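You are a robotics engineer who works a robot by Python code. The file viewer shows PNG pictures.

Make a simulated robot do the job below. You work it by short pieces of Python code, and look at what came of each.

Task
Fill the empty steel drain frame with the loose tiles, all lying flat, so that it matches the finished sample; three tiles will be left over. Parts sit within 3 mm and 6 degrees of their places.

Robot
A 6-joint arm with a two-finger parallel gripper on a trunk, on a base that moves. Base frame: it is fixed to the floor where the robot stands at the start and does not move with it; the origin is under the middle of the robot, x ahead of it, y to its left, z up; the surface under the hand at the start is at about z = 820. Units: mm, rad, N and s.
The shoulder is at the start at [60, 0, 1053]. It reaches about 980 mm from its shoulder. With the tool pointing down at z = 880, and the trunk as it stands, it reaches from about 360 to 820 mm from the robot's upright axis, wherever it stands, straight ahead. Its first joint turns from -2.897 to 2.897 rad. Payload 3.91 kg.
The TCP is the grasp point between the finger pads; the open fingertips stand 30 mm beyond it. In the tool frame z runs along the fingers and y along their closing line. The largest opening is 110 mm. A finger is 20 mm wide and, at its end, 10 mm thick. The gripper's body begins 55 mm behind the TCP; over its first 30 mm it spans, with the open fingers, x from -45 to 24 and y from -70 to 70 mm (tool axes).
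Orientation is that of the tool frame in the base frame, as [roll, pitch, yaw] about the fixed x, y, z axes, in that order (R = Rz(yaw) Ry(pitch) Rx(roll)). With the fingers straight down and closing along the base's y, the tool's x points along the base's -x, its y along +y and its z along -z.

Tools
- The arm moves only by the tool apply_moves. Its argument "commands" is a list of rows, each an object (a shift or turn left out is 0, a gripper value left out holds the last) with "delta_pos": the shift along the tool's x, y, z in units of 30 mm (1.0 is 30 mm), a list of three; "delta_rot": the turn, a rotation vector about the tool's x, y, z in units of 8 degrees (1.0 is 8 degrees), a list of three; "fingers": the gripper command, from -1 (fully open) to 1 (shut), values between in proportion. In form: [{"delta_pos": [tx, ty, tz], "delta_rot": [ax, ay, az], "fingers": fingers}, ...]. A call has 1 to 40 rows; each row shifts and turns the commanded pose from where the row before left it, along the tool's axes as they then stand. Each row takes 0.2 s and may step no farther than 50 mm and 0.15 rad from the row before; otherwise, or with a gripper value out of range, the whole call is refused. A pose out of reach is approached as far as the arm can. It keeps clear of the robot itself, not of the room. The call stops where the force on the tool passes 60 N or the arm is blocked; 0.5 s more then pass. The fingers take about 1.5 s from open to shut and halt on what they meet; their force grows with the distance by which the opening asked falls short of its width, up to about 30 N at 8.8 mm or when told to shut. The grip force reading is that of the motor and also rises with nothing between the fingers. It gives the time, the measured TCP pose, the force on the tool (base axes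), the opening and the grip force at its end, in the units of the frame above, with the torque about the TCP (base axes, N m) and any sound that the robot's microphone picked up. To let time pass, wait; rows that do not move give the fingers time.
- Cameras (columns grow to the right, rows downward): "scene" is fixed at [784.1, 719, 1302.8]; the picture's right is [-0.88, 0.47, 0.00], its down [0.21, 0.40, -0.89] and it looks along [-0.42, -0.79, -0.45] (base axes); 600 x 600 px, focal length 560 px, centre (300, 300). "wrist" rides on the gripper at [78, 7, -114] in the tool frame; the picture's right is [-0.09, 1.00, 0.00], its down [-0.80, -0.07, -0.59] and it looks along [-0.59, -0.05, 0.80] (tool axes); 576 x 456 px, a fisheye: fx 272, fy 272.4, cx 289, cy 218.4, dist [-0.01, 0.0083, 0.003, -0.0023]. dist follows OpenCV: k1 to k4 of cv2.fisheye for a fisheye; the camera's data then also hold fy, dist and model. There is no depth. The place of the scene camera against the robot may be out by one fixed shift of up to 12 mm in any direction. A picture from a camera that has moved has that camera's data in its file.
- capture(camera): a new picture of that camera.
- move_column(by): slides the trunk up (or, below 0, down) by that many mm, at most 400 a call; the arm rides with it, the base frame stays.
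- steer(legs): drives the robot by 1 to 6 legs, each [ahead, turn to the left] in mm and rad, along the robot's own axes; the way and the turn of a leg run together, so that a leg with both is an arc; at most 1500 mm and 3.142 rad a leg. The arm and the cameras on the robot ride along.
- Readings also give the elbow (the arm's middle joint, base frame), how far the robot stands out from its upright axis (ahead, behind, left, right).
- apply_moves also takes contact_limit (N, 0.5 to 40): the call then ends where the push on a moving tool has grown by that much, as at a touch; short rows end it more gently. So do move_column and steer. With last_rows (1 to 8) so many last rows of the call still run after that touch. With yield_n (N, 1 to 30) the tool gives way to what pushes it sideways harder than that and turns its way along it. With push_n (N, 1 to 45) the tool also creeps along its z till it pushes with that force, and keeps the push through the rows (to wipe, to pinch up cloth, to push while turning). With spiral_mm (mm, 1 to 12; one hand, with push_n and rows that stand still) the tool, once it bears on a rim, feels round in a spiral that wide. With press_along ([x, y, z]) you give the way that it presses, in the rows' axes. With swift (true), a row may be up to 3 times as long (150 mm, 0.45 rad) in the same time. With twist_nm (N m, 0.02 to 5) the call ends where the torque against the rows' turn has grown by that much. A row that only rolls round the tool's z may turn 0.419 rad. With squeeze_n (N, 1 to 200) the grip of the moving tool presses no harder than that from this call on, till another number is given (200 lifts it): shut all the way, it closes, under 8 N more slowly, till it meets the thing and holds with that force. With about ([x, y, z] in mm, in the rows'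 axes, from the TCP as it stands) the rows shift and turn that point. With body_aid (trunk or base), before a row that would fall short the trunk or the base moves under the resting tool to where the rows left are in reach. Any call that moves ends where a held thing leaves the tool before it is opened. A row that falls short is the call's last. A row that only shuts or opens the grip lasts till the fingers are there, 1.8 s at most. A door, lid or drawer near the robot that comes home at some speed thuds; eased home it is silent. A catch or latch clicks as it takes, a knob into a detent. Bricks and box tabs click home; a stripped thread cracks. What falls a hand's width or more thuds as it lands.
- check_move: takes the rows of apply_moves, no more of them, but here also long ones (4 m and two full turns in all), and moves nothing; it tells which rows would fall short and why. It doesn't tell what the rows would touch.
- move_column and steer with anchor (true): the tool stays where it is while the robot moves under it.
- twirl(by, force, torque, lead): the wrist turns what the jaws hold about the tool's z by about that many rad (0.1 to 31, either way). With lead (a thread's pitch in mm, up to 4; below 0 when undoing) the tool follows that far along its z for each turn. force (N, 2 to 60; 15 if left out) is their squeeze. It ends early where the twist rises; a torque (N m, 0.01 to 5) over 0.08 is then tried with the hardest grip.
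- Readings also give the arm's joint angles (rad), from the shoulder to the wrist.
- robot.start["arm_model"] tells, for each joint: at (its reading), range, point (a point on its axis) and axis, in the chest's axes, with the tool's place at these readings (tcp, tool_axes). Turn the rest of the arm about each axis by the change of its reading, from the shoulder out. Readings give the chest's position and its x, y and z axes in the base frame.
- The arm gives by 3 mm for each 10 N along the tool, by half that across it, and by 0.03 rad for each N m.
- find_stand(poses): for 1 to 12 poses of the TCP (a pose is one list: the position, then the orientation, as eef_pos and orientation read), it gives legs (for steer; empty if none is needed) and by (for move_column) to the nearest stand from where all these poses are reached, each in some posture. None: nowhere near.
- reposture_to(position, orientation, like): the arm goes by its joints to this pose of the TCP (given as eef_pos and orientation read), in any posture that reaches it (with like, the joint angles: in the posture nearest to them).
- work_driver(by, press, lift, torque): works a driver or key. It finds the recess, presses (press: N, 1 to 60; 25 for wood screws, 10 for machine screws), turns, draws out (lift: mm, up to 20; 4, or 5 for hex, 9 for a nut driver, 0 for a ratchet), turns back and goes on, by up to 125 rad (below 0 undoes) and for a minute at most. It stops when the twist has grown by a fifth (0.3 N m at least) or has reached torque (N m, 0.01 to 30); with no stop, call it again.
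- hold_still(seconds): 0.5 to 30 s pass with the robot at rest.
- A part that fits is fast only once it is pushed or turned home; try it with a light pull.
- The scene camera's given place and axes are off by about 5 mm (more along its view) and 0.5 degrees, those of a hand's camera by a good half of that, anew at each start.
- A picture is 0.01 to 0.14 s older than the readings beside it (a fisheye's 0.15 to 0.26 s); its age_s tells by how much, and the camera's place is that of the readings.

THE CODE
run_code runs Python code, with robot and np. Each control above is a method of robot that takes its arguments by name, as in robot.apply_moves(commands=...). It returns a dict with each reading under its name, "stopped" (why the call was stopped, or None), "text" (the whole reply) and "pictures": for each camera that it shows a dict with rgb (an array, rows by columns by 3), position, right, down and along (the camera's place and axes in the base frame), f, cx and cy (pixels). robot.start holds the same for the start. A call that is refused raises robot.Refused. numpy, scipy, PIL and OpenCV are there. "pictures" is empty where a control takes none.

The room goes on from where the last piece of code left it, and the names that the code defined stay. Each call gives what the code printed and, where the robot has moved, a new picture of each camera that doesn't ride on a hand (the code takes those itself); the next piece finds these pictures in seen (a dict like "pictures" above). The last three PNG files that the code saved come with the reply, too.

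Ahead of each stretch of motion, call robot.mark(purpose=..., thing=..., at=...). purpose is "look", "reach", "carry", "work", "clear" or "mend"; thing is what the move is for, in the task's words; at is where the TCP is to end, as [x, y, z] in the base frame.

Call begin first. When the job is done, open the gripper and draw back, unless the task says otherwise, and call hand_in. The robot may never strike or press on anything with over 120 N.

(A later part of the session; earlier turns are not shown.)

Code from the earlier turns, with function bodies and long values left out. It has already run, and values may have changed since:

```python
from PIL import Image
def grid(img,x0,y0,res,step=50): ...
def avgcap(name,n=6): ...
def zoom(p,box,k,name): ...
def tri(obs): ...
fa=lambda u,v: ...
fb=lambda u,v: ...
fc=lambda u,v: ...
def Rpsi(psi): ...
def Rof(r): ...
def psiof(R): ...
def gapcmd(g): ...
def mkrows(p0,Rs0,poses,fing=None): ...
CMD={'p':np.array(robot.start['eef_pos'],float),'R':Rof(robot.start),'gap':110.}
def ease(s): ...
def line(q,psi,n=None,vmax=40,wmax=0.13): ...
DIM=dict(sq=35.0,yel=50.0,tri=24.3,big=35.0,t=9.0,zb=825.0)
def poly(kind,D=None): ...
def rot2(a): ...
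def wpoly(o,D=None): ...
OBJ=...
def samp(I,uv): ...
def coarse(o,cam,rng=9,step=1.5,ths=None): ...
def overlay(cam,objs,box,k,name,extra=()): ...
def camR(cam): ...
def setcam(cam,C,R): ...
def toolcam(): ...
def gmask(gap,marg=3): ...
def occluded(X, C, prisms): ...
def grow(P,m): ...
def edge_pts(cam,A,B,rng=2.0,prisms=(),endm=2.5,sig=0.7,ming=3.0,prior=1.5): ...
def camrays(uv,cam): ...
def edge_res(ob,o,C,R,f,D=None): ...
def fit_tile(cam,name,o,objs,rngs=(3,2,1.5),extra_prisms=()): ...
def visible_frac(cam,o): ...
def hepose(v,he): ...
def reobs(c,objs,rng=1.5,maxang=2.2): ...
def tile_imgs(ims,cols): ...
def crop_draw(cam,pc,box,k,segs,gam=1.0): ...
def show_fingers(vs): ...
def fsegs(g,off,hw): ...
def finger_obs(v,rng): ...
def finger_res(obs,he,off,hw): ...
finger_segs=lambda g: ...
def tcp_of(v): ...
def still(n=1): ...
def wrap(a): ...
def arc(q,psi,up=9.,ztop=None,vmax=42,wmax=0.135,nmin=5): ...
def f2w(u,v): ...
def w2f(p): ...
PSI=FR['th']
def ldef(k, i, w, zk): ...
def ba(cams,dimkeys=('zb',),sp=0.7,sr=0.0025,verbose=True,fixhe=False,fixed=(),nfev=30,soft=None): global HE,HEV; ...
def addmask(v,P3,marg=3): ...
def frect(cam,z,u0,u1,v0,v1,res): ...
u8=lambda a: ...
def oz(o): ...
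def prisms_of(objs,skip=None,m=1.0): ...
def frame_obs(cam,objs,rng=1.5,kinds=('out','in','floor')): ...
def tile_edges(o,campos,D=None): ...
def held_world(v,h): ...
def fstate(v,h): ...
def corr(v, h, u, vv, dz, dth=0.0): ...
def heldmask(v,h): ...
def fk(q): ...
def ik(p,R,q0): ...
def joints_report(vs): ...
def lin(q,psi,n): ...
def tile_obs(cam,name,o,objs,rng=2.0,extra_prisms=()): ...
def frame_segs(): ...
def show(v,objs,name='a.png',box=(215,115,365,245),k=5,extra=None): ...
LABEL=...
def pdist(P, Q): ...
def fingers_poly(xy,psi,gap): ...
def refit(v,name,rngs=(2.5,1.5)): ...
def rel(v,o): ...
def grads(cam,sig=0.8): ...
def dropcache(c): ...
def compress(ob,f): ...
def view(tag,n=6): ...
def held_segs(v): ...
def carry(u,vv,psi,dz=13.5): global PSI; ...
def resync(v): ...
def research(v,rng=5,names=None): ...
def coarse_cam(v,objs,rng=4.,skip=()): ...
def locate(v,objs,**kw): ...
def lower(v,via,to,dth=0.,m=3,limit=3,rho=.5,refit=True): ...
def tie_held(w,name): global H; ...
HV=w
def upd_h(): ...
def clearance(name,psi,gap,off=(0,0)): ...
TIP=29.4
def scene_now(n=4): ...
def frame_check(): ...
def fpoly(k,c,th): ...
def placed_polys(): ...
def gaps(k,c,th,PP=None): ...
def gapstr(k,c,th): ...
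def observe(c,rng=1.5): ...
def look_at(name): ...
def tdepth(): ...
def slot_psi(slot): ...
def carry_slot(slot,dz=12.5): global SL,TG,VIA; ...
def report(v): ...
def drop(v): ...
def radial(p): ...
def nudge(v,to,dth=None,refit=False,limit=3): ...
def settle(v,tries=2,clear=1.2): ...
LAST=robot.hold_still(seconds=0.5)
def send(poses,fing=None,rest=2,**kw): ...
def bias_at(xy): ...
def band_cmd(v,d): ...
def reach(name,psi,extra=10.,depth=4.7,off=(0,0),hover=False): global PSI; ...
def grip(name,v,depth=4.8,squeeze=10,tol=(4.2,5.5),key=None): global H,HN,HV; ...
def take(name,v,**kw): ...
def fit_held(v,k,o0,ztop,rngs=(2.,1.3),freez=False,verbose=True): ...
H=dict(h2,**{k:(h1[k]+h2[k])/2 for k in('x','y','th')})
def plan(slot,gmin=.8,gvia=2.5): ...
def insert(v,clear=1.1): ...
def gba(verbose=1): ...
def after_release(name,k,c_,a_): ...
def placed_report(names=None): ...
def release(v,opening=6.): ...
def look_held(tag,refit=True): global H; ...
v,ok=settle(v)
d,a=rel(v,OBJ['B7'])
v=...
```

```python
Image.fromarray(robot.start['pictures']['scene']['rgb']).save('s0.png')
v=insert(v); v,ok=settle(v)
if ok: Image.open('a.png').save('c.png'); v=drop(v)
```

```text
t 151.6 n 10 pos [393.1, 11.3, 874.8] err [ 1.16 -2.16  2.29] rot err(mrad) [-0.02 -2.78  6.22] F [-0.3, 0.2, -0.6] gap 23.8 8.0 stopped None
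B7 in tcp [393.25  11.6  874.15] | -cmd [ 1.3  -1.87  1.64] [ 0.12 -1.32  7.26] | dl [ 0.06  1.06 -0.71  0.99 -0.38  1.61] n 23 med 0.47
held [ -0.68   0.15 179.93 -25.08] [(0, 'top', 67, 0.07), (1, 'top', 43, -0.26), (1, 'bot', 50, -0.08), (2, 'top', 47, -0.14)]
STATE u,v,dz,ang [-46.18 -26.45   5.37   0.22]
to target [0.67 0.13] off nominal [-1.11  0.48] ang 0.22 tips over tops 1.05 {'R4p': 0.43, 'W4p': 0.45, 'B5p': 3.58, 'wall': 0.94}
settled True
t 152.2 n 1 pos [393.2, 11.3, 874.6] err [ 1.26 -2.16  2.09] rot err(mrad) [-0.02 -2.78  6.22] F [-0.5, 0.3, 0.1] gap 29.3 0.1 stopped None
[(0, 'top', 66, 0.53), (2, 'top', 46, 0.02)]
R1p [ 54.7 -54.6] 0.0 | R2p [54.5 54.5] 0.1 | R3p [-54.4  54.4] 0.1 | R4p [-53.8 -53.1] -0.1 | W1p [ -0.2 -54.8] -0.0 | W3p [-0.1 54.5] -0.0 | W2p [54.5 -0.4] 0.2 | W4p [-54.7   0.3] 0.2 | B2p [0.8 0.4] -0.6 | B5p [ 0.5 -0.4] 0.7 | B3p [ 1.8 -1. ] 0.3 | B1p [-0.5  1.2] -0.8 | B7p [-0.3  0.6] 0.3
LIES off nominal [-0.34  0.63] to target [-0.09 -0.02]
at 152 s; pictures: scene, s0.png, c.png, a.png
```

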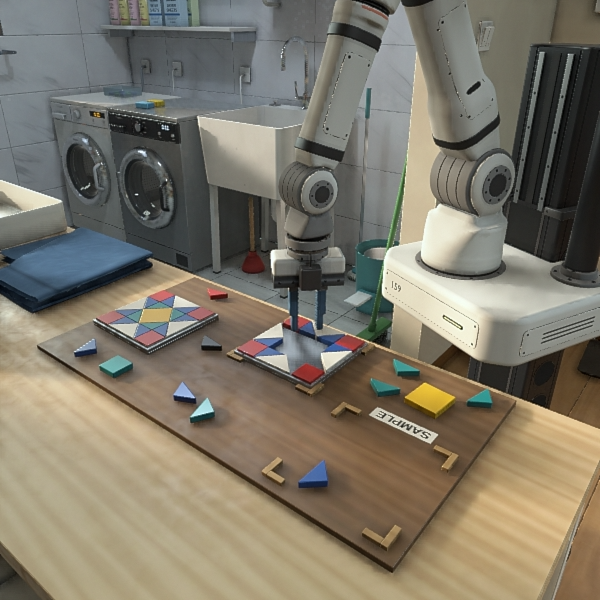

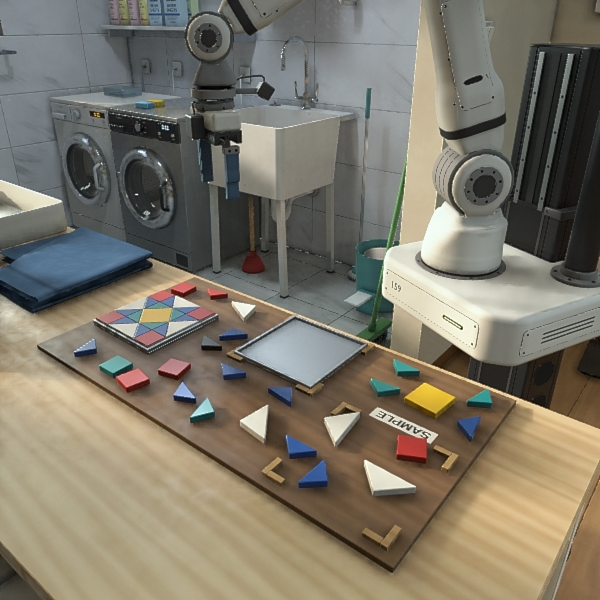

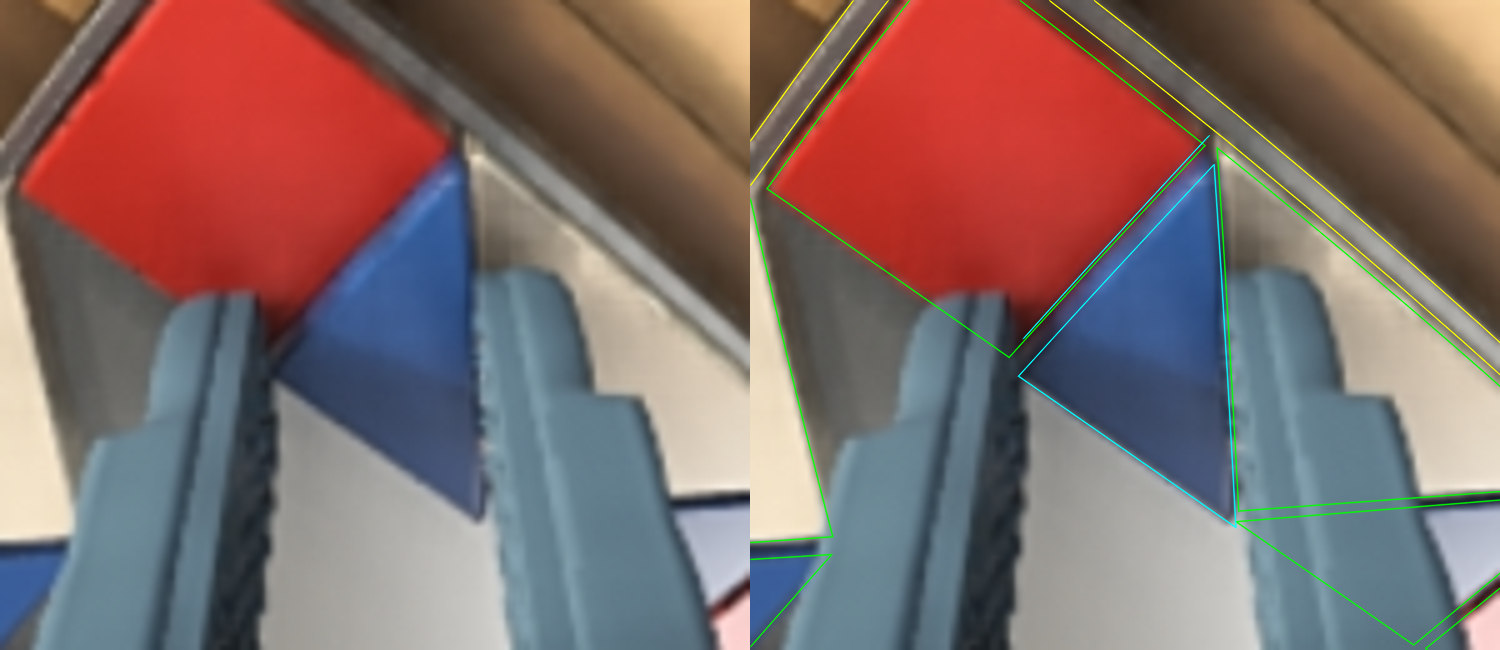

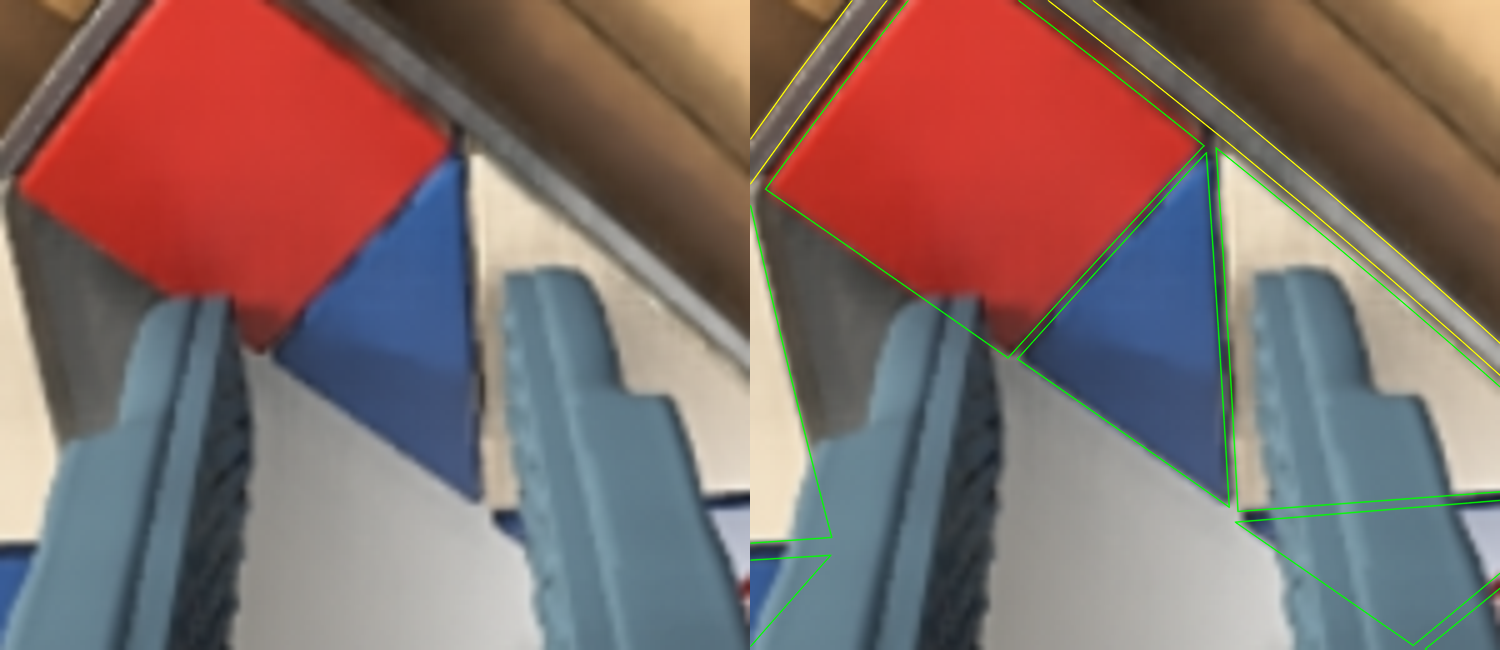

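```python
v=reach('B6',wrap(OBJ['B6']['th']))
d,a=rel(v,OBJ['B6'])
if 2.5<d[2]+TIP<7 and abs(d[1])<3.5:
    if take('B6',v): v=carry_slot('B++'); report(v)
```

```text
clearance [(24.7, 'block2'), (93.2, 'block0')] bias [ 1.28 -2.15  0.77]
t 155.9 n 18 pos [537.7, 306.0, 863.6] err [ 1.27 -2.66 -0.05] rot err(mrad) [-1.86 -5.05  5.56] F [0.3, 0.0, 0.2] gap 33.5 0.0 stopped None
B6 at tcp [537.54 306.17 863.89] | -cmd [ 1.11 -2.49  0.24] [-2.41 -5.51  1.72] | dl [-0.1  -0.06 -0.07 -1.22 -0.4  -2.45] n 12 med 0.53
tile in hand frame [0.21 0.36] true depth 5.19 ang -0.13
true depth 5.19
t 157.1 n 1 pos [537.6, 307.5, 865.2] err [ 1.17 -1.16  1.55] rot err(mrad) [-2.6  -3.19  5.56] F [-0.7, 0.9, 0.4] gap 23.9 8.5 stopped None
B6 grip tcp [537.37 306.44 864.12] | -cmd [ 0.94 -2.23  0.47] [ 1.02 -4.33  3.1 ] | dl [ 0.39 -1.18 -0.23  0.11  0.16 -1.4 ] n 8 med 0.39
held [ -0.12   0.23   0.33 -23.87] [(0, 'top', 67, 0.35), (1, 'top', 46, 0.16), (2, 'top', 54, 0.19), (2, 'bot', 51, 0.09)]
depth tied 6.13 tcp-cmd [ 1.13 -2.45 -0.04] dl [ 0.57 -1.26 -0.72 -1.26  0.02 -1.31]
held ok True true depth 5.53
B++ target [45.87 27.43] off nominal [0.8 0.5] {'R2p': 0.93, 'W2p': 1.26, 'wall': 1.21} | via [-3.5  -1.75] {'R2p': 2.68, 'W2p': 2.51} | path min 0.93
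psi 68.20935619648353
t 160.0 n 14 pos [453.5, 92.2, 880.3] err [ 1.22 -3.59  0.69] rot err(mrad) [-5.8   1.66  6.12] F [0.9, 0.1, -0.1] gap 23.6 8.1 stopped None
B6 over tcp [453.92  93.68 880.94] | -cmd [ 1.65 -2.11  1.33] [-4.41  3.61  5.49] | dl [ 1.61 -0.35  0.28 -0.4   0.95  1.68] n 50 med 0.82
held [  0.15   0.28   0.17 -23.87] [(0, 'top', 64, -0.04), (1, 'top', 46, -0.03), (2, 'top', 54, -0.48), (2, 'bot', 51, 0.14)]
STATE u,v,dz,ang [42.71 25.76 13.19  0.14]
to target [3.24 1.78] off nominal [-2.44 -1.28] ang 0.22 tips over tops 7.65 {'R2p': 2.66, 'W2p': 2.36}
at 160 s; pictures: scene, b.png, a.png
```

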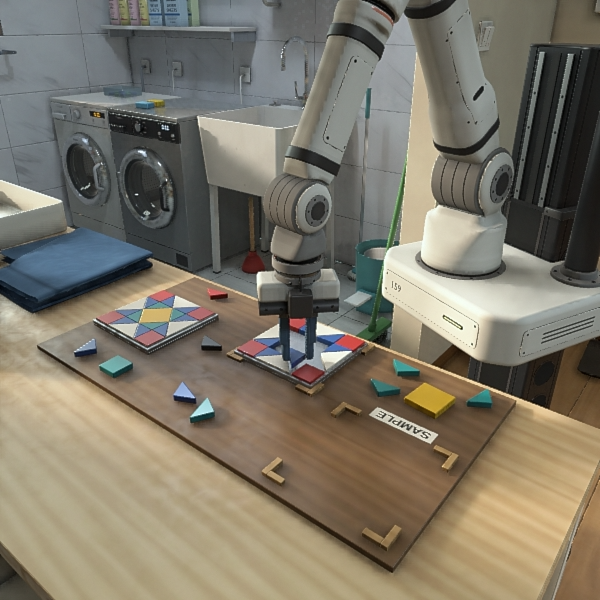

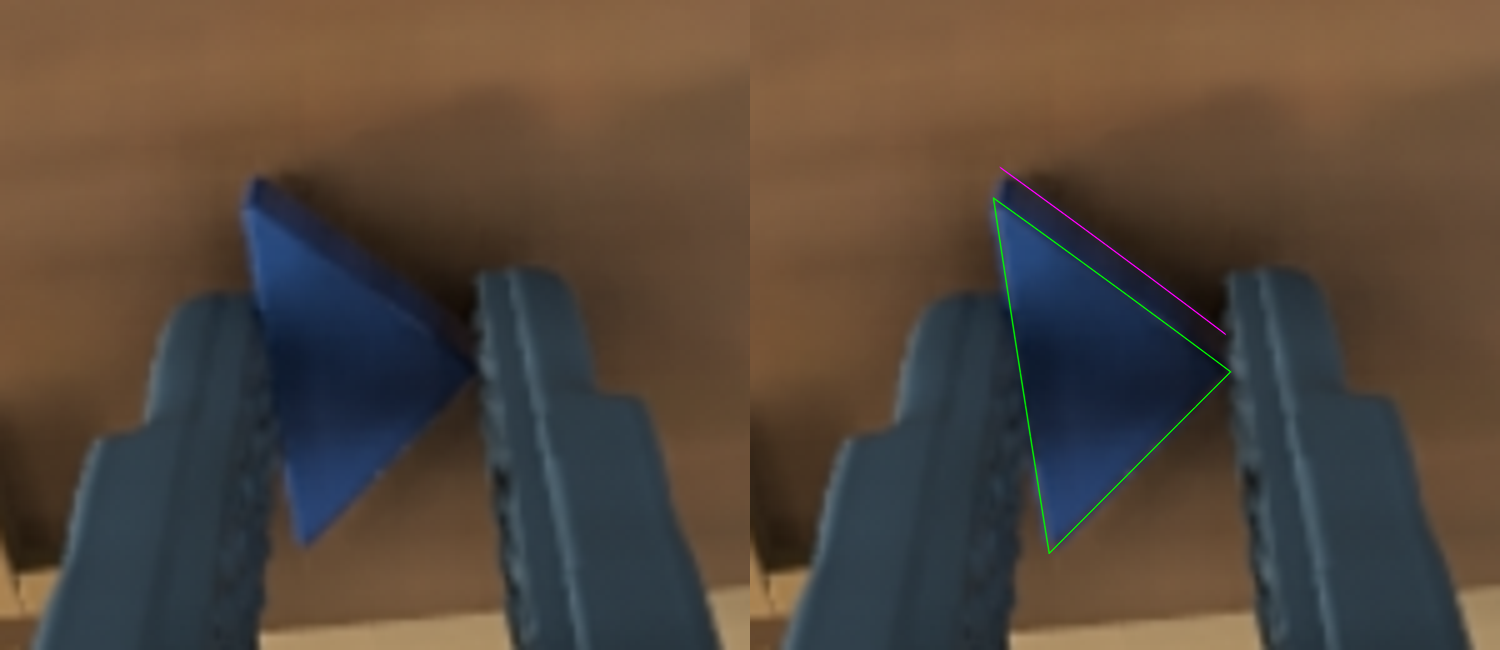

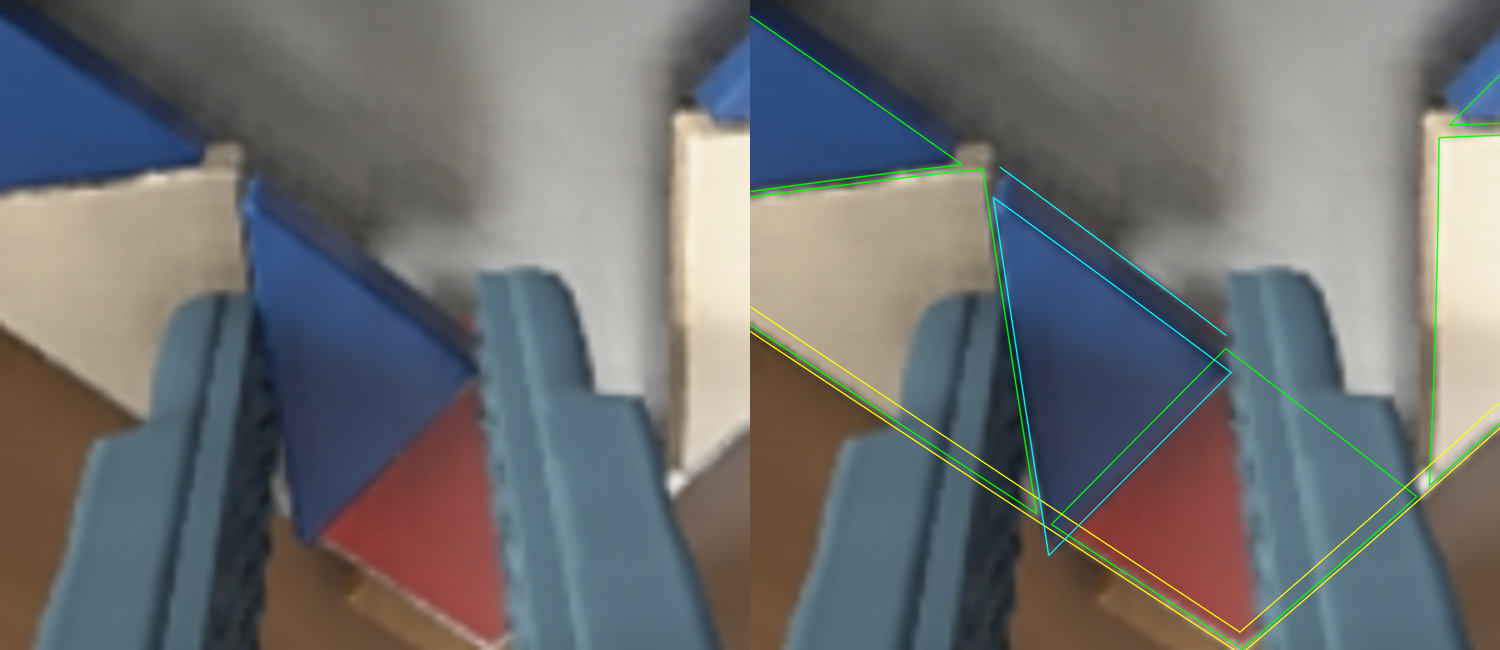

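```python
v=insert(v); v,ok=settle(v)
if ok: Image.open('a.png').save('c.png'); v=drop(v)
```

```text
t 162.2 n 10 pos [457.4, 94.9, 873.8] err [ 2.5  -4.1   0.95] rot err(mrad) [-1.15 -0.18  3.96] F [0.0, -0.3, 0.2] gap 23.6 8.4 stopped None
B6 in tcp [457.27  96.72 873.58] | -cmd [ 2.37 -2.28  0.73] [-1.    1.57  3.32] | dl [-0.2   0.41  0.5   0.03  0.76  0.86] n 52 med 0.65
held [  0.17   0.26   0.16 -23.87] [(0, 'top', 67, 0.07), (1, 'top', 46, -0.01), (2, 'top', 54, -0.3), (2, 'bot', 51, 0.11)]
STATE u,v,dz,ang [47.05 27.1   5.8  -0.11]
to target [-1.18  0.32] off nominal [1.98 0.18] ang -0.11 tips over tops 0.27 {'R2p': 1.24, 'W2p': 0.14, 'wall': 0.02}
t 163.2 n 4 pos [455.6, 97.5, 875.5] err [ 1.56 -1.41  1.72] rot err(mrad) [-1.9  -2.03  1.96] F [1.4, -1.0, -0.1] gap 23.6 7.7 stopped None
B6 in tcp [456.18  97.33 874.39] | -cmd [ 2.14 -1.58  0.61] [-1.23 -0.02  1.84] | dl [ 1.12  0.   -0.73 -0.54  0.66  1.48] n 52 med 0.60
held [  0.15   0.27   0.15 -23.87] [(0, 'top', 65, -0.08), (1, 'top', 46, -0.04), (2, 'top', 54, -0.41), (2, 'bot', 50, 0.08)]
STATE u,v,dz,ang [46.32 28.1   6.59 -0.19]
to target [-0.45 -0.67] off nominal [1.25 1.17] ang -0.19 tips over tops 1.06 {'R2p': 0.24, 'W2p': 1.31, 'wall': 0.74}
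settled True
t 163.8 n 1 pos [455.6, 97.6, 875.3] err [ 1.56 -1.31  1.52] rot err(mrad) [-1.9  -2.03  1.96] F [-0.8, 0.2, 0.2] gap 29.5 0.0 stopped None
[(0, 'top', 58, 0.04), (2, 'top', 52, -0.41), (2, 'bot', 49, 0.1)]
R1p [ 54.7 -54.6] 0.0 | R2p [54.4 54.5] 0.1 | R3p [-54.4  54.4] 0.1 | R4p [-53.8 -53.1] -0.1 | W1p [ -0.2 -54.8] 0.1 | W3p [-0.1 54.5] -0.0 | W2p [54.5 -0.4] 0.2 | W4p [-54.7   0.3] 0.3 | B2p [0.8 0.2] -0.6 | B5p [ 0.4 -0.4] 0.5 | B3p [ 1.8 -1. ] 0.5 | B1p [-1.4  0.2] 0.5 | B7p [-0.4  0.6] 0.3 | B6p [1.7 0.7] -0.1
LIES off nominal [1.7  0.74] to target [-0.9  -0.24]
at 164 s; pictures: scene, c.png, a.png
```

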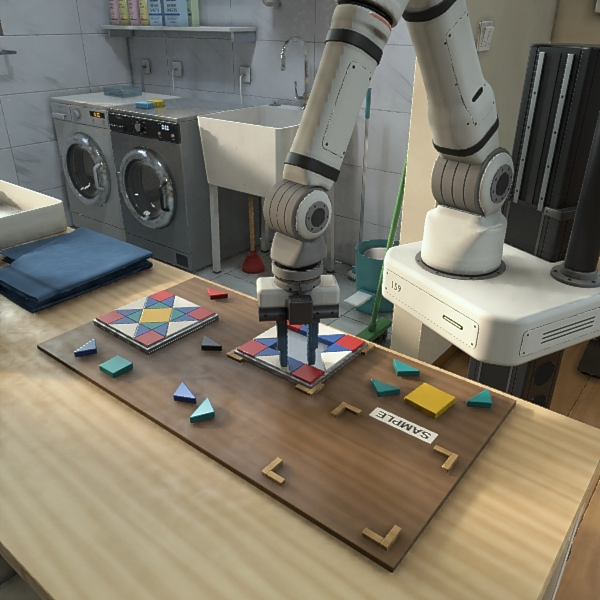

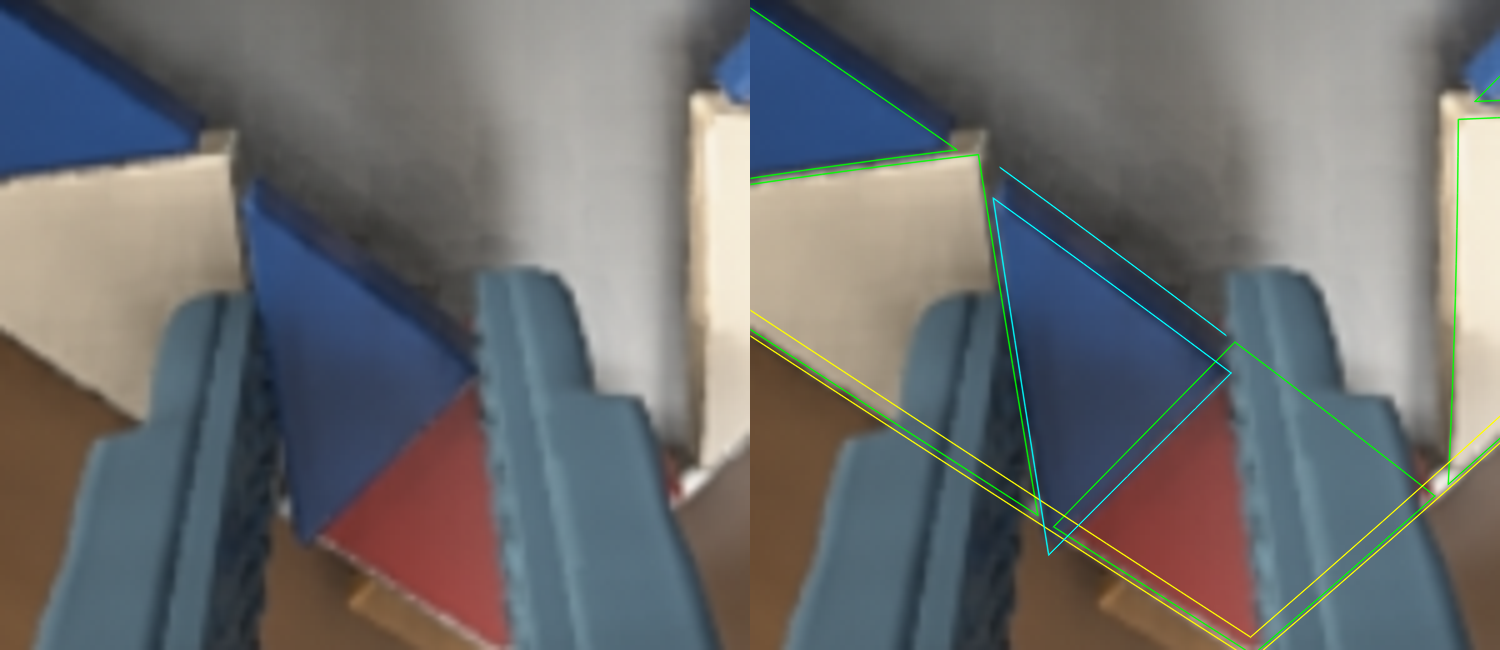

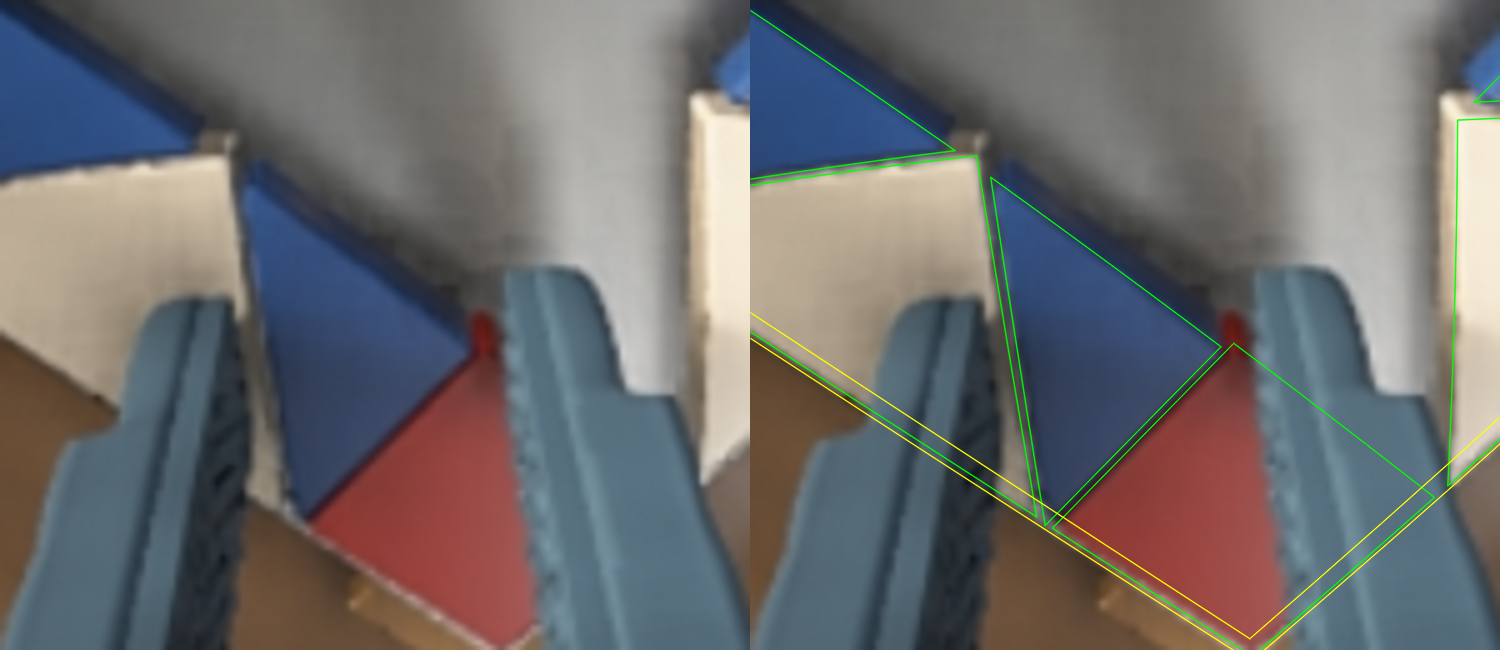

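```python
v=reach('B8',wrap(OBJ['B8']['th']))
d,a=rel(v,OBJ['B8'])
if 2.5<d[2]+TIP<7 and abs(d[1])<3.5:
    if take('B8',v): v=carry_slot('A--'); report(v)
```

```text
clearance [(25.5, 'sample'), (25.7, 'Xt')] bias [ 1.41 -2.08  0.71]
t 167.7 n 18 pos [719.4, -103.4, 865.2] err [ 2.4  -2.63  1.47] rot err(mrad) [-1.08 -5.99  6.39] F [-0.4, -1.1, 0.8] gap 33.3 0.0 stopped None
B8 at tcp [ 717.51 -102.75  865.31] | -cmd [ 0.51 -1.98  1.58] [-0.12 -4.84  6.07] | dl [-1.92 -0.35  0.5   0.62  1.47 -0.69] n 18 med 0.60
tile in hand frame [ 0.67 -0.58] true depth 3.70 ang -0.44
true depth 3.70
t 169.2 n 4 pos [718.2, -102.2, 864.3] err [ 1.2  -1.43  1.67] rot err(mrad) [-0.77 -3.18  6.4 ] F [-0.4, 0.8, 0.6] gap 23.4 9.0 stopped None
B8 grip tcp [ 718.11 -102.4   865.51] | -cmd [ 1.1  -1.63  2.88] [-2.86 -6.1   6.15] | dl [-0.46  1.2   0.03 -0.89 -1.58 -0.18] n 14 med 0.40
held [ -0.     0.25   0.   -25.55] [(0, 'top', 66, 0.42), (1, 'top', 46, 0.15), (2, 'top', 53, 0.23), (2, 'bot', 50, 0.08)]
depth tied 4.45 tcp-cmd [ 1.22 -1.56  2.65] dl [-0.24  1.18 -0.18 -0.31 -0.86  0.17]
held ok False true depth 3.85
at 169 s; pictures: scene, a.png, b.png
```

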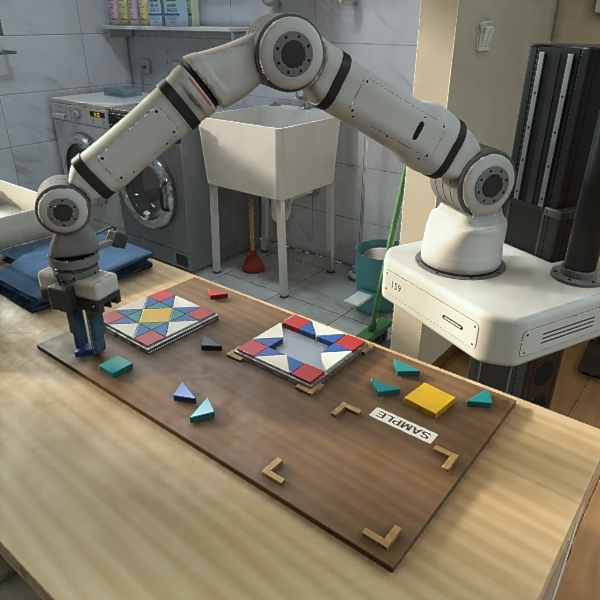

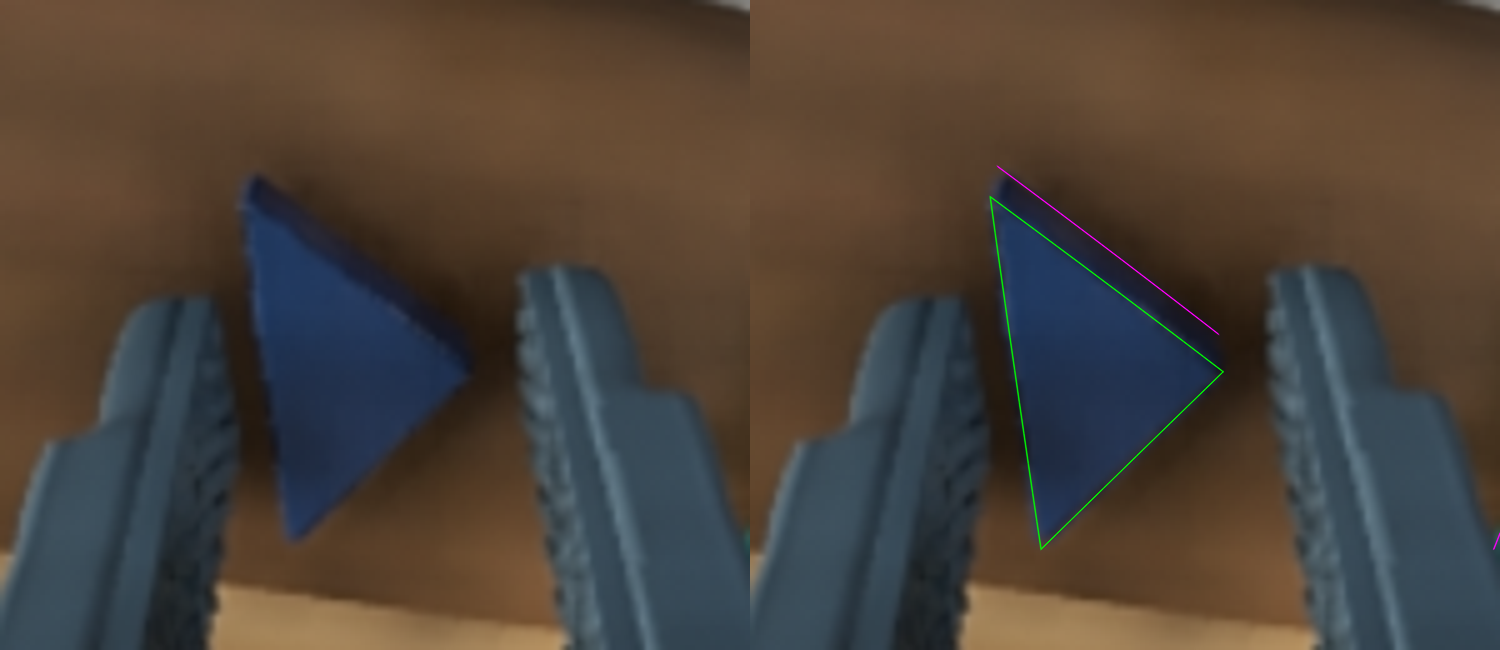

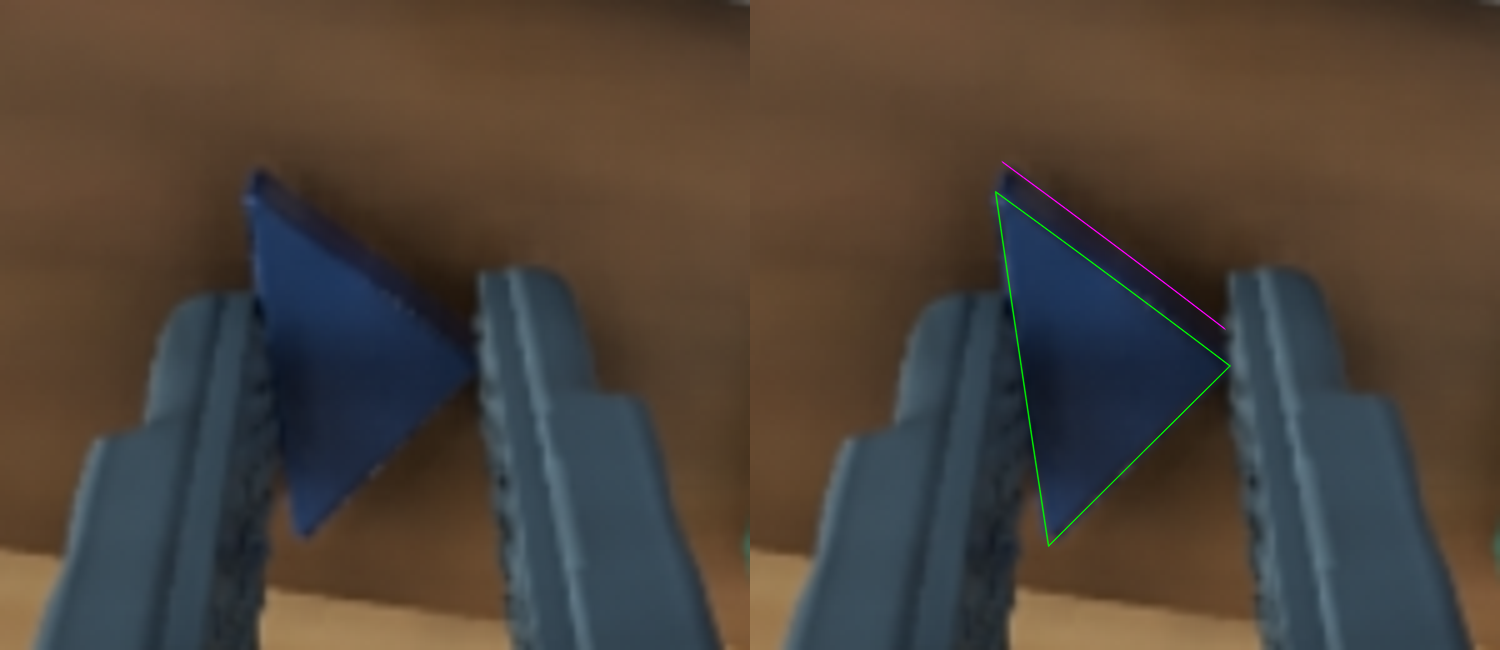

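```python
c_,a_=held_world(HV,H); print(c_,np.degrees(a_))
robot.mark(purpose='reach',thing=LABEL['B'],at=[718,-103,864])
P=lin(CMD['p']+[0,0,-1.4],psiof(CMD['R']),2)
send([(CMD['p'].copy(),CMD['R'].copy())]+P+[P[-1]]*2,[gapcmd(DIM['tri']+4),None,None,None,1.0],rest=0,squeeze_n=10)
w=view('B8 grip2'); h=dict(H); heldmask(w,h); locate(w,OBJ); gba(0); observe(w,1.3); gba(0)
zt=DIM['zb']+9-tcp_of(w)[0][2]
H,c=fit_held(w,'tri',h,zt,(3.,2.,1.3)); HV=w; show(c,{'h':H},'b.png'); tie_held(w,'B8b'); print('true depth',tdepth(),LAST['finger_gap'])
if 4.2<tdepth()<6.3: v=carry_slot('A--'); report(v)
```

```text
[ 718.25 -102.21  830.73] 38.890765795015874
t 171.1 n 5 pos [719.9, -101.9, 863.1] err [ 2.9  -1.13  1.87] rot err(mrad) [-0.77 -3.18  6.4 ] F [-0.1, 0.3, 0.4] gap 23.5 7.6 stopped None
B8 grip2 tcp [ 718.05 -102.76  864.15] | -cmd [ 1.05 -1.99  2.92] [-3.05 -3.52  6.33] | dl [-0.31 -0.26  1.35 -1.54 -1.92  1.2 ] n 14 med 0.57
held [ -0.28   0.27   0.1  -24.32] [(0, 'top', 66, 0.5), (1, 'top', 46, 0.31), (2, 'top', 53, 0.14), (2, 'bot', 51, 0.13)]
held [ -0.39   0.28   0.09 -24.13] [(0, 'top', 67, 0.46), (1, 'top', 46, 0.29), (2, 'top', 54, 0.13), (2, 'bot', 51, 0.12)]
depth tied 5.87 tcp-cmd [ 1.14 -1.86  2.61] dl [-0.13 -0.22  1.05 -0.77 -1.26  1.43]
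true depth 5.273180262154682 23.5
A-- target [-26.96 -45.84] off nominal [-0.03 -0.76] {'R4p': 0.74, 'W1p': 0.79, 'B7p': 2.43, 'wall': 1.25} | via [1.75 4.2 ] {'R4p': 2.49, 'W1p': 2.53, 'B2p': 3.88, 'B7p': 3.03} | path min 0.74
psi 68.43552584774454
t 174.4 n 16 pos [417.7, 5.7, 880.7] err [ 0.45 -1.5   1.16] rot err(mrad) [-2.81 -1.68  2.17] F [0.1, 1.0, -0.5] gap 23.5 8.3 stopped None
B8 over tcp [418.12   6.26 879.98] | -cmd [ 0.87 -0.94  0.44] [-0.02 -2.55  3.05] | dl [ 0.82 -0.62 -0.11  0.74 -0.39 -0.53] n 22 med 0.51
held [ -0.32   0.31   0.06 -24.13] [(0, 'top', 67, 0.35), (1, 'top', 46, 0.08), (2, 'top', 54, -0.25), (2, 'bot', 49, 0.29)]
STATE u,v,dz,ang [-25.11 -40.38  11.95   0.15]
to target [-1.83 -5.42] off nominal [1.8  4.66] ang 0.17 tips over tops 6.68 {'R4p': 2.57, 'W1p': 3.3, 'B7p': 3.1}
at 174 s; pictures: scene, b.png, a.png
```

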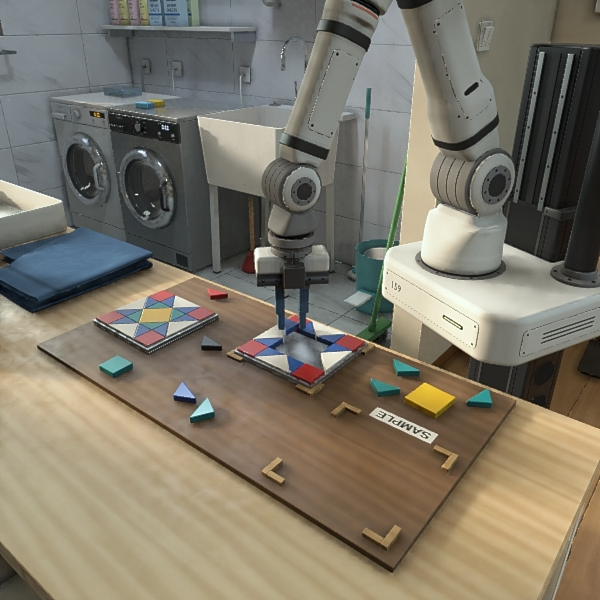

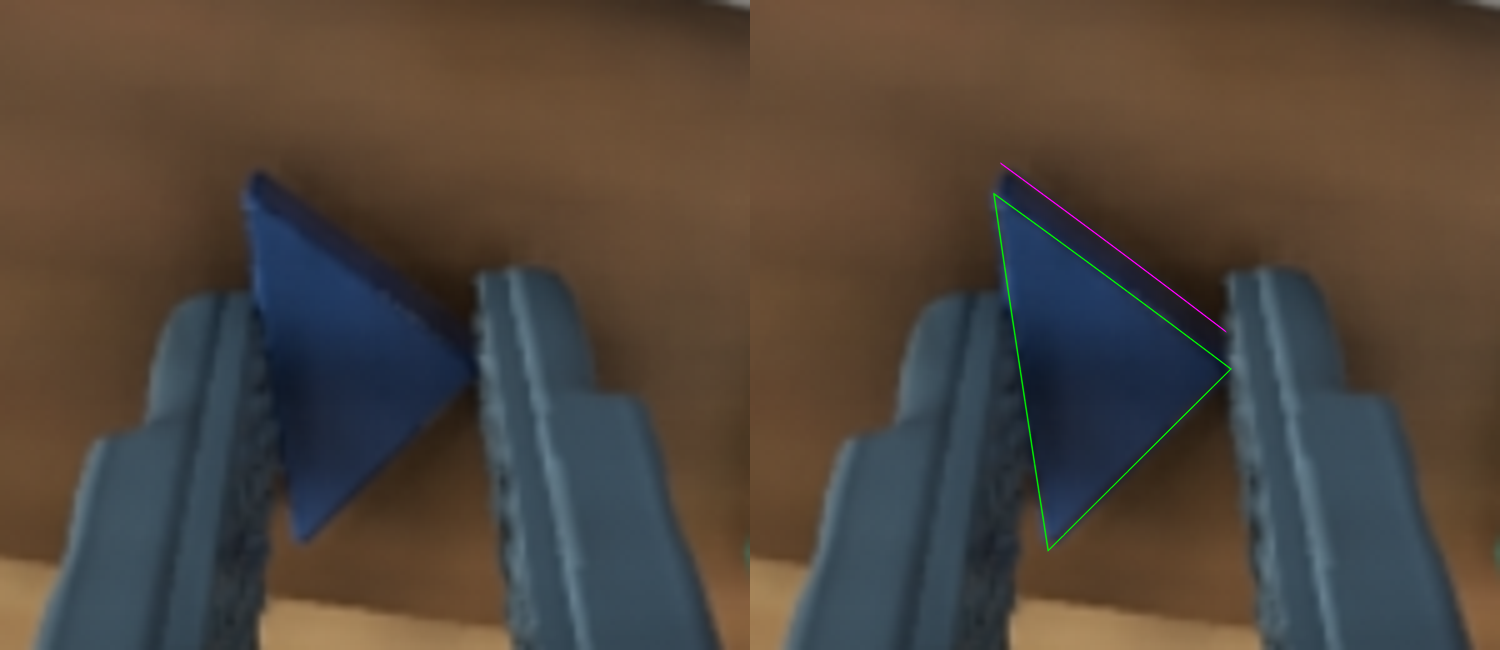

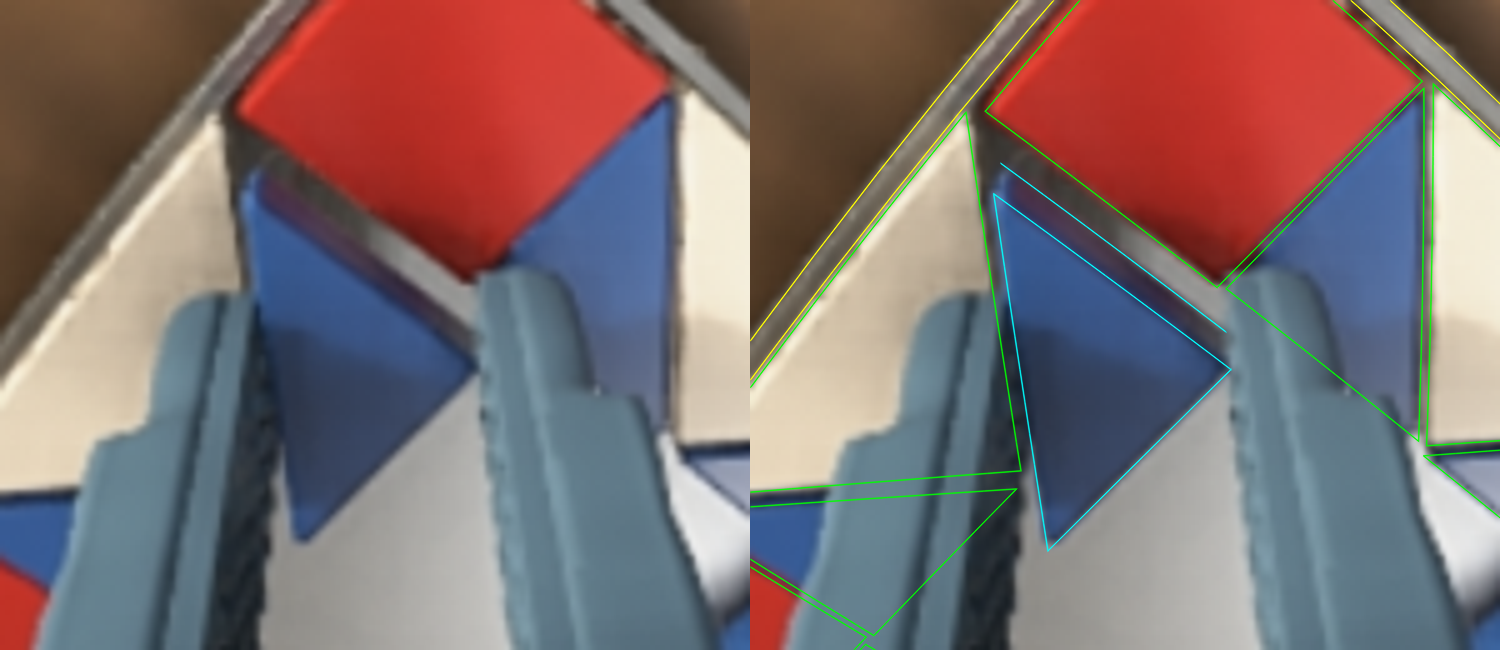

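```python
v=insert(v); v,ok=settle(v)
if ok: Image.open('a.png').save('c.png'); v=drop(v)
```

```text
t 176.6 n 10 pos [419.9, -0.7, 875.3] err [ 2.42 -2.57  1.9 ] rot err(mrad) [-0.95 -2.41  7.08] F [-0.5, 0.4, 1.0] gap 23.5 7.5 stopped None
B8 in tcp [419.19   0.64 874.35] | -cmd [ 1.71 -1.24  0.95] [ 0.23 -3.24  4.98] | dl [-0.66  0.06 -0.08  0.18 -0.32 -0.63] n 20 med 0.46
held [ -0.42   0.39   0.03 -24.13] [(0, 'top', 67, 0.2), (1, 'top', 46, 0.11), (2, 'top', 54, -0.41), (2, 'bot', 50, 0.92)]
STATE u,v,dz,ang [-26.31 -46.04   6.34   0.13]
to target [-0.64  0.21] off nominal [ 0.61 -0.97] ang 0.13 tips over tops 1.07 {'R4p': 1.37, 'W1p': 0.19, 'B7p': 2.66, 'wall': 1.03}
settled True
t 177.4 n 1 pos [419.9, -0.6, 875.5] err [ 2.42 -2.47  2.1 ] rot err(mrad) [-0.95 -2.41  7.08] F [-0.8, 0.4, 0.2] gap 29.5 0.0 stopped None
[(0, 'top', 51, -0.05), (1, 'top', 45, -0.01)]
R1p [ 54.7 -54.6] 0.0 | R2p [54.4 54.5] 0.1 | R3p [-54.4  54.4] 0.1 | R4p [-53.8 -53.1] -0.0 | W1p [ -0.2 -54.8] 0.0 | W3p [-0.1 54.6] -0.0 | W2p [54.5 -0.4] 0.2 | W4p [-54.7   0.3] 0.3 | B2p [0.8 0.2] -0.5 | B5p [ 0.4 -0.4] 0.5 | B3p [ 1.8 -1. ] 0.5 | B1p [-1.4  0.2] 0.6 | B7p [-0.4  0.6] 0.3 | B6p [1.7 0.7] -0.1 | B8p [-0.  -0.9] -0.0
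LIES off nominal [-0.  -0.9] to target [-0.03  0.14]
at 177 s; pictures: scene, c.png, a.png
```

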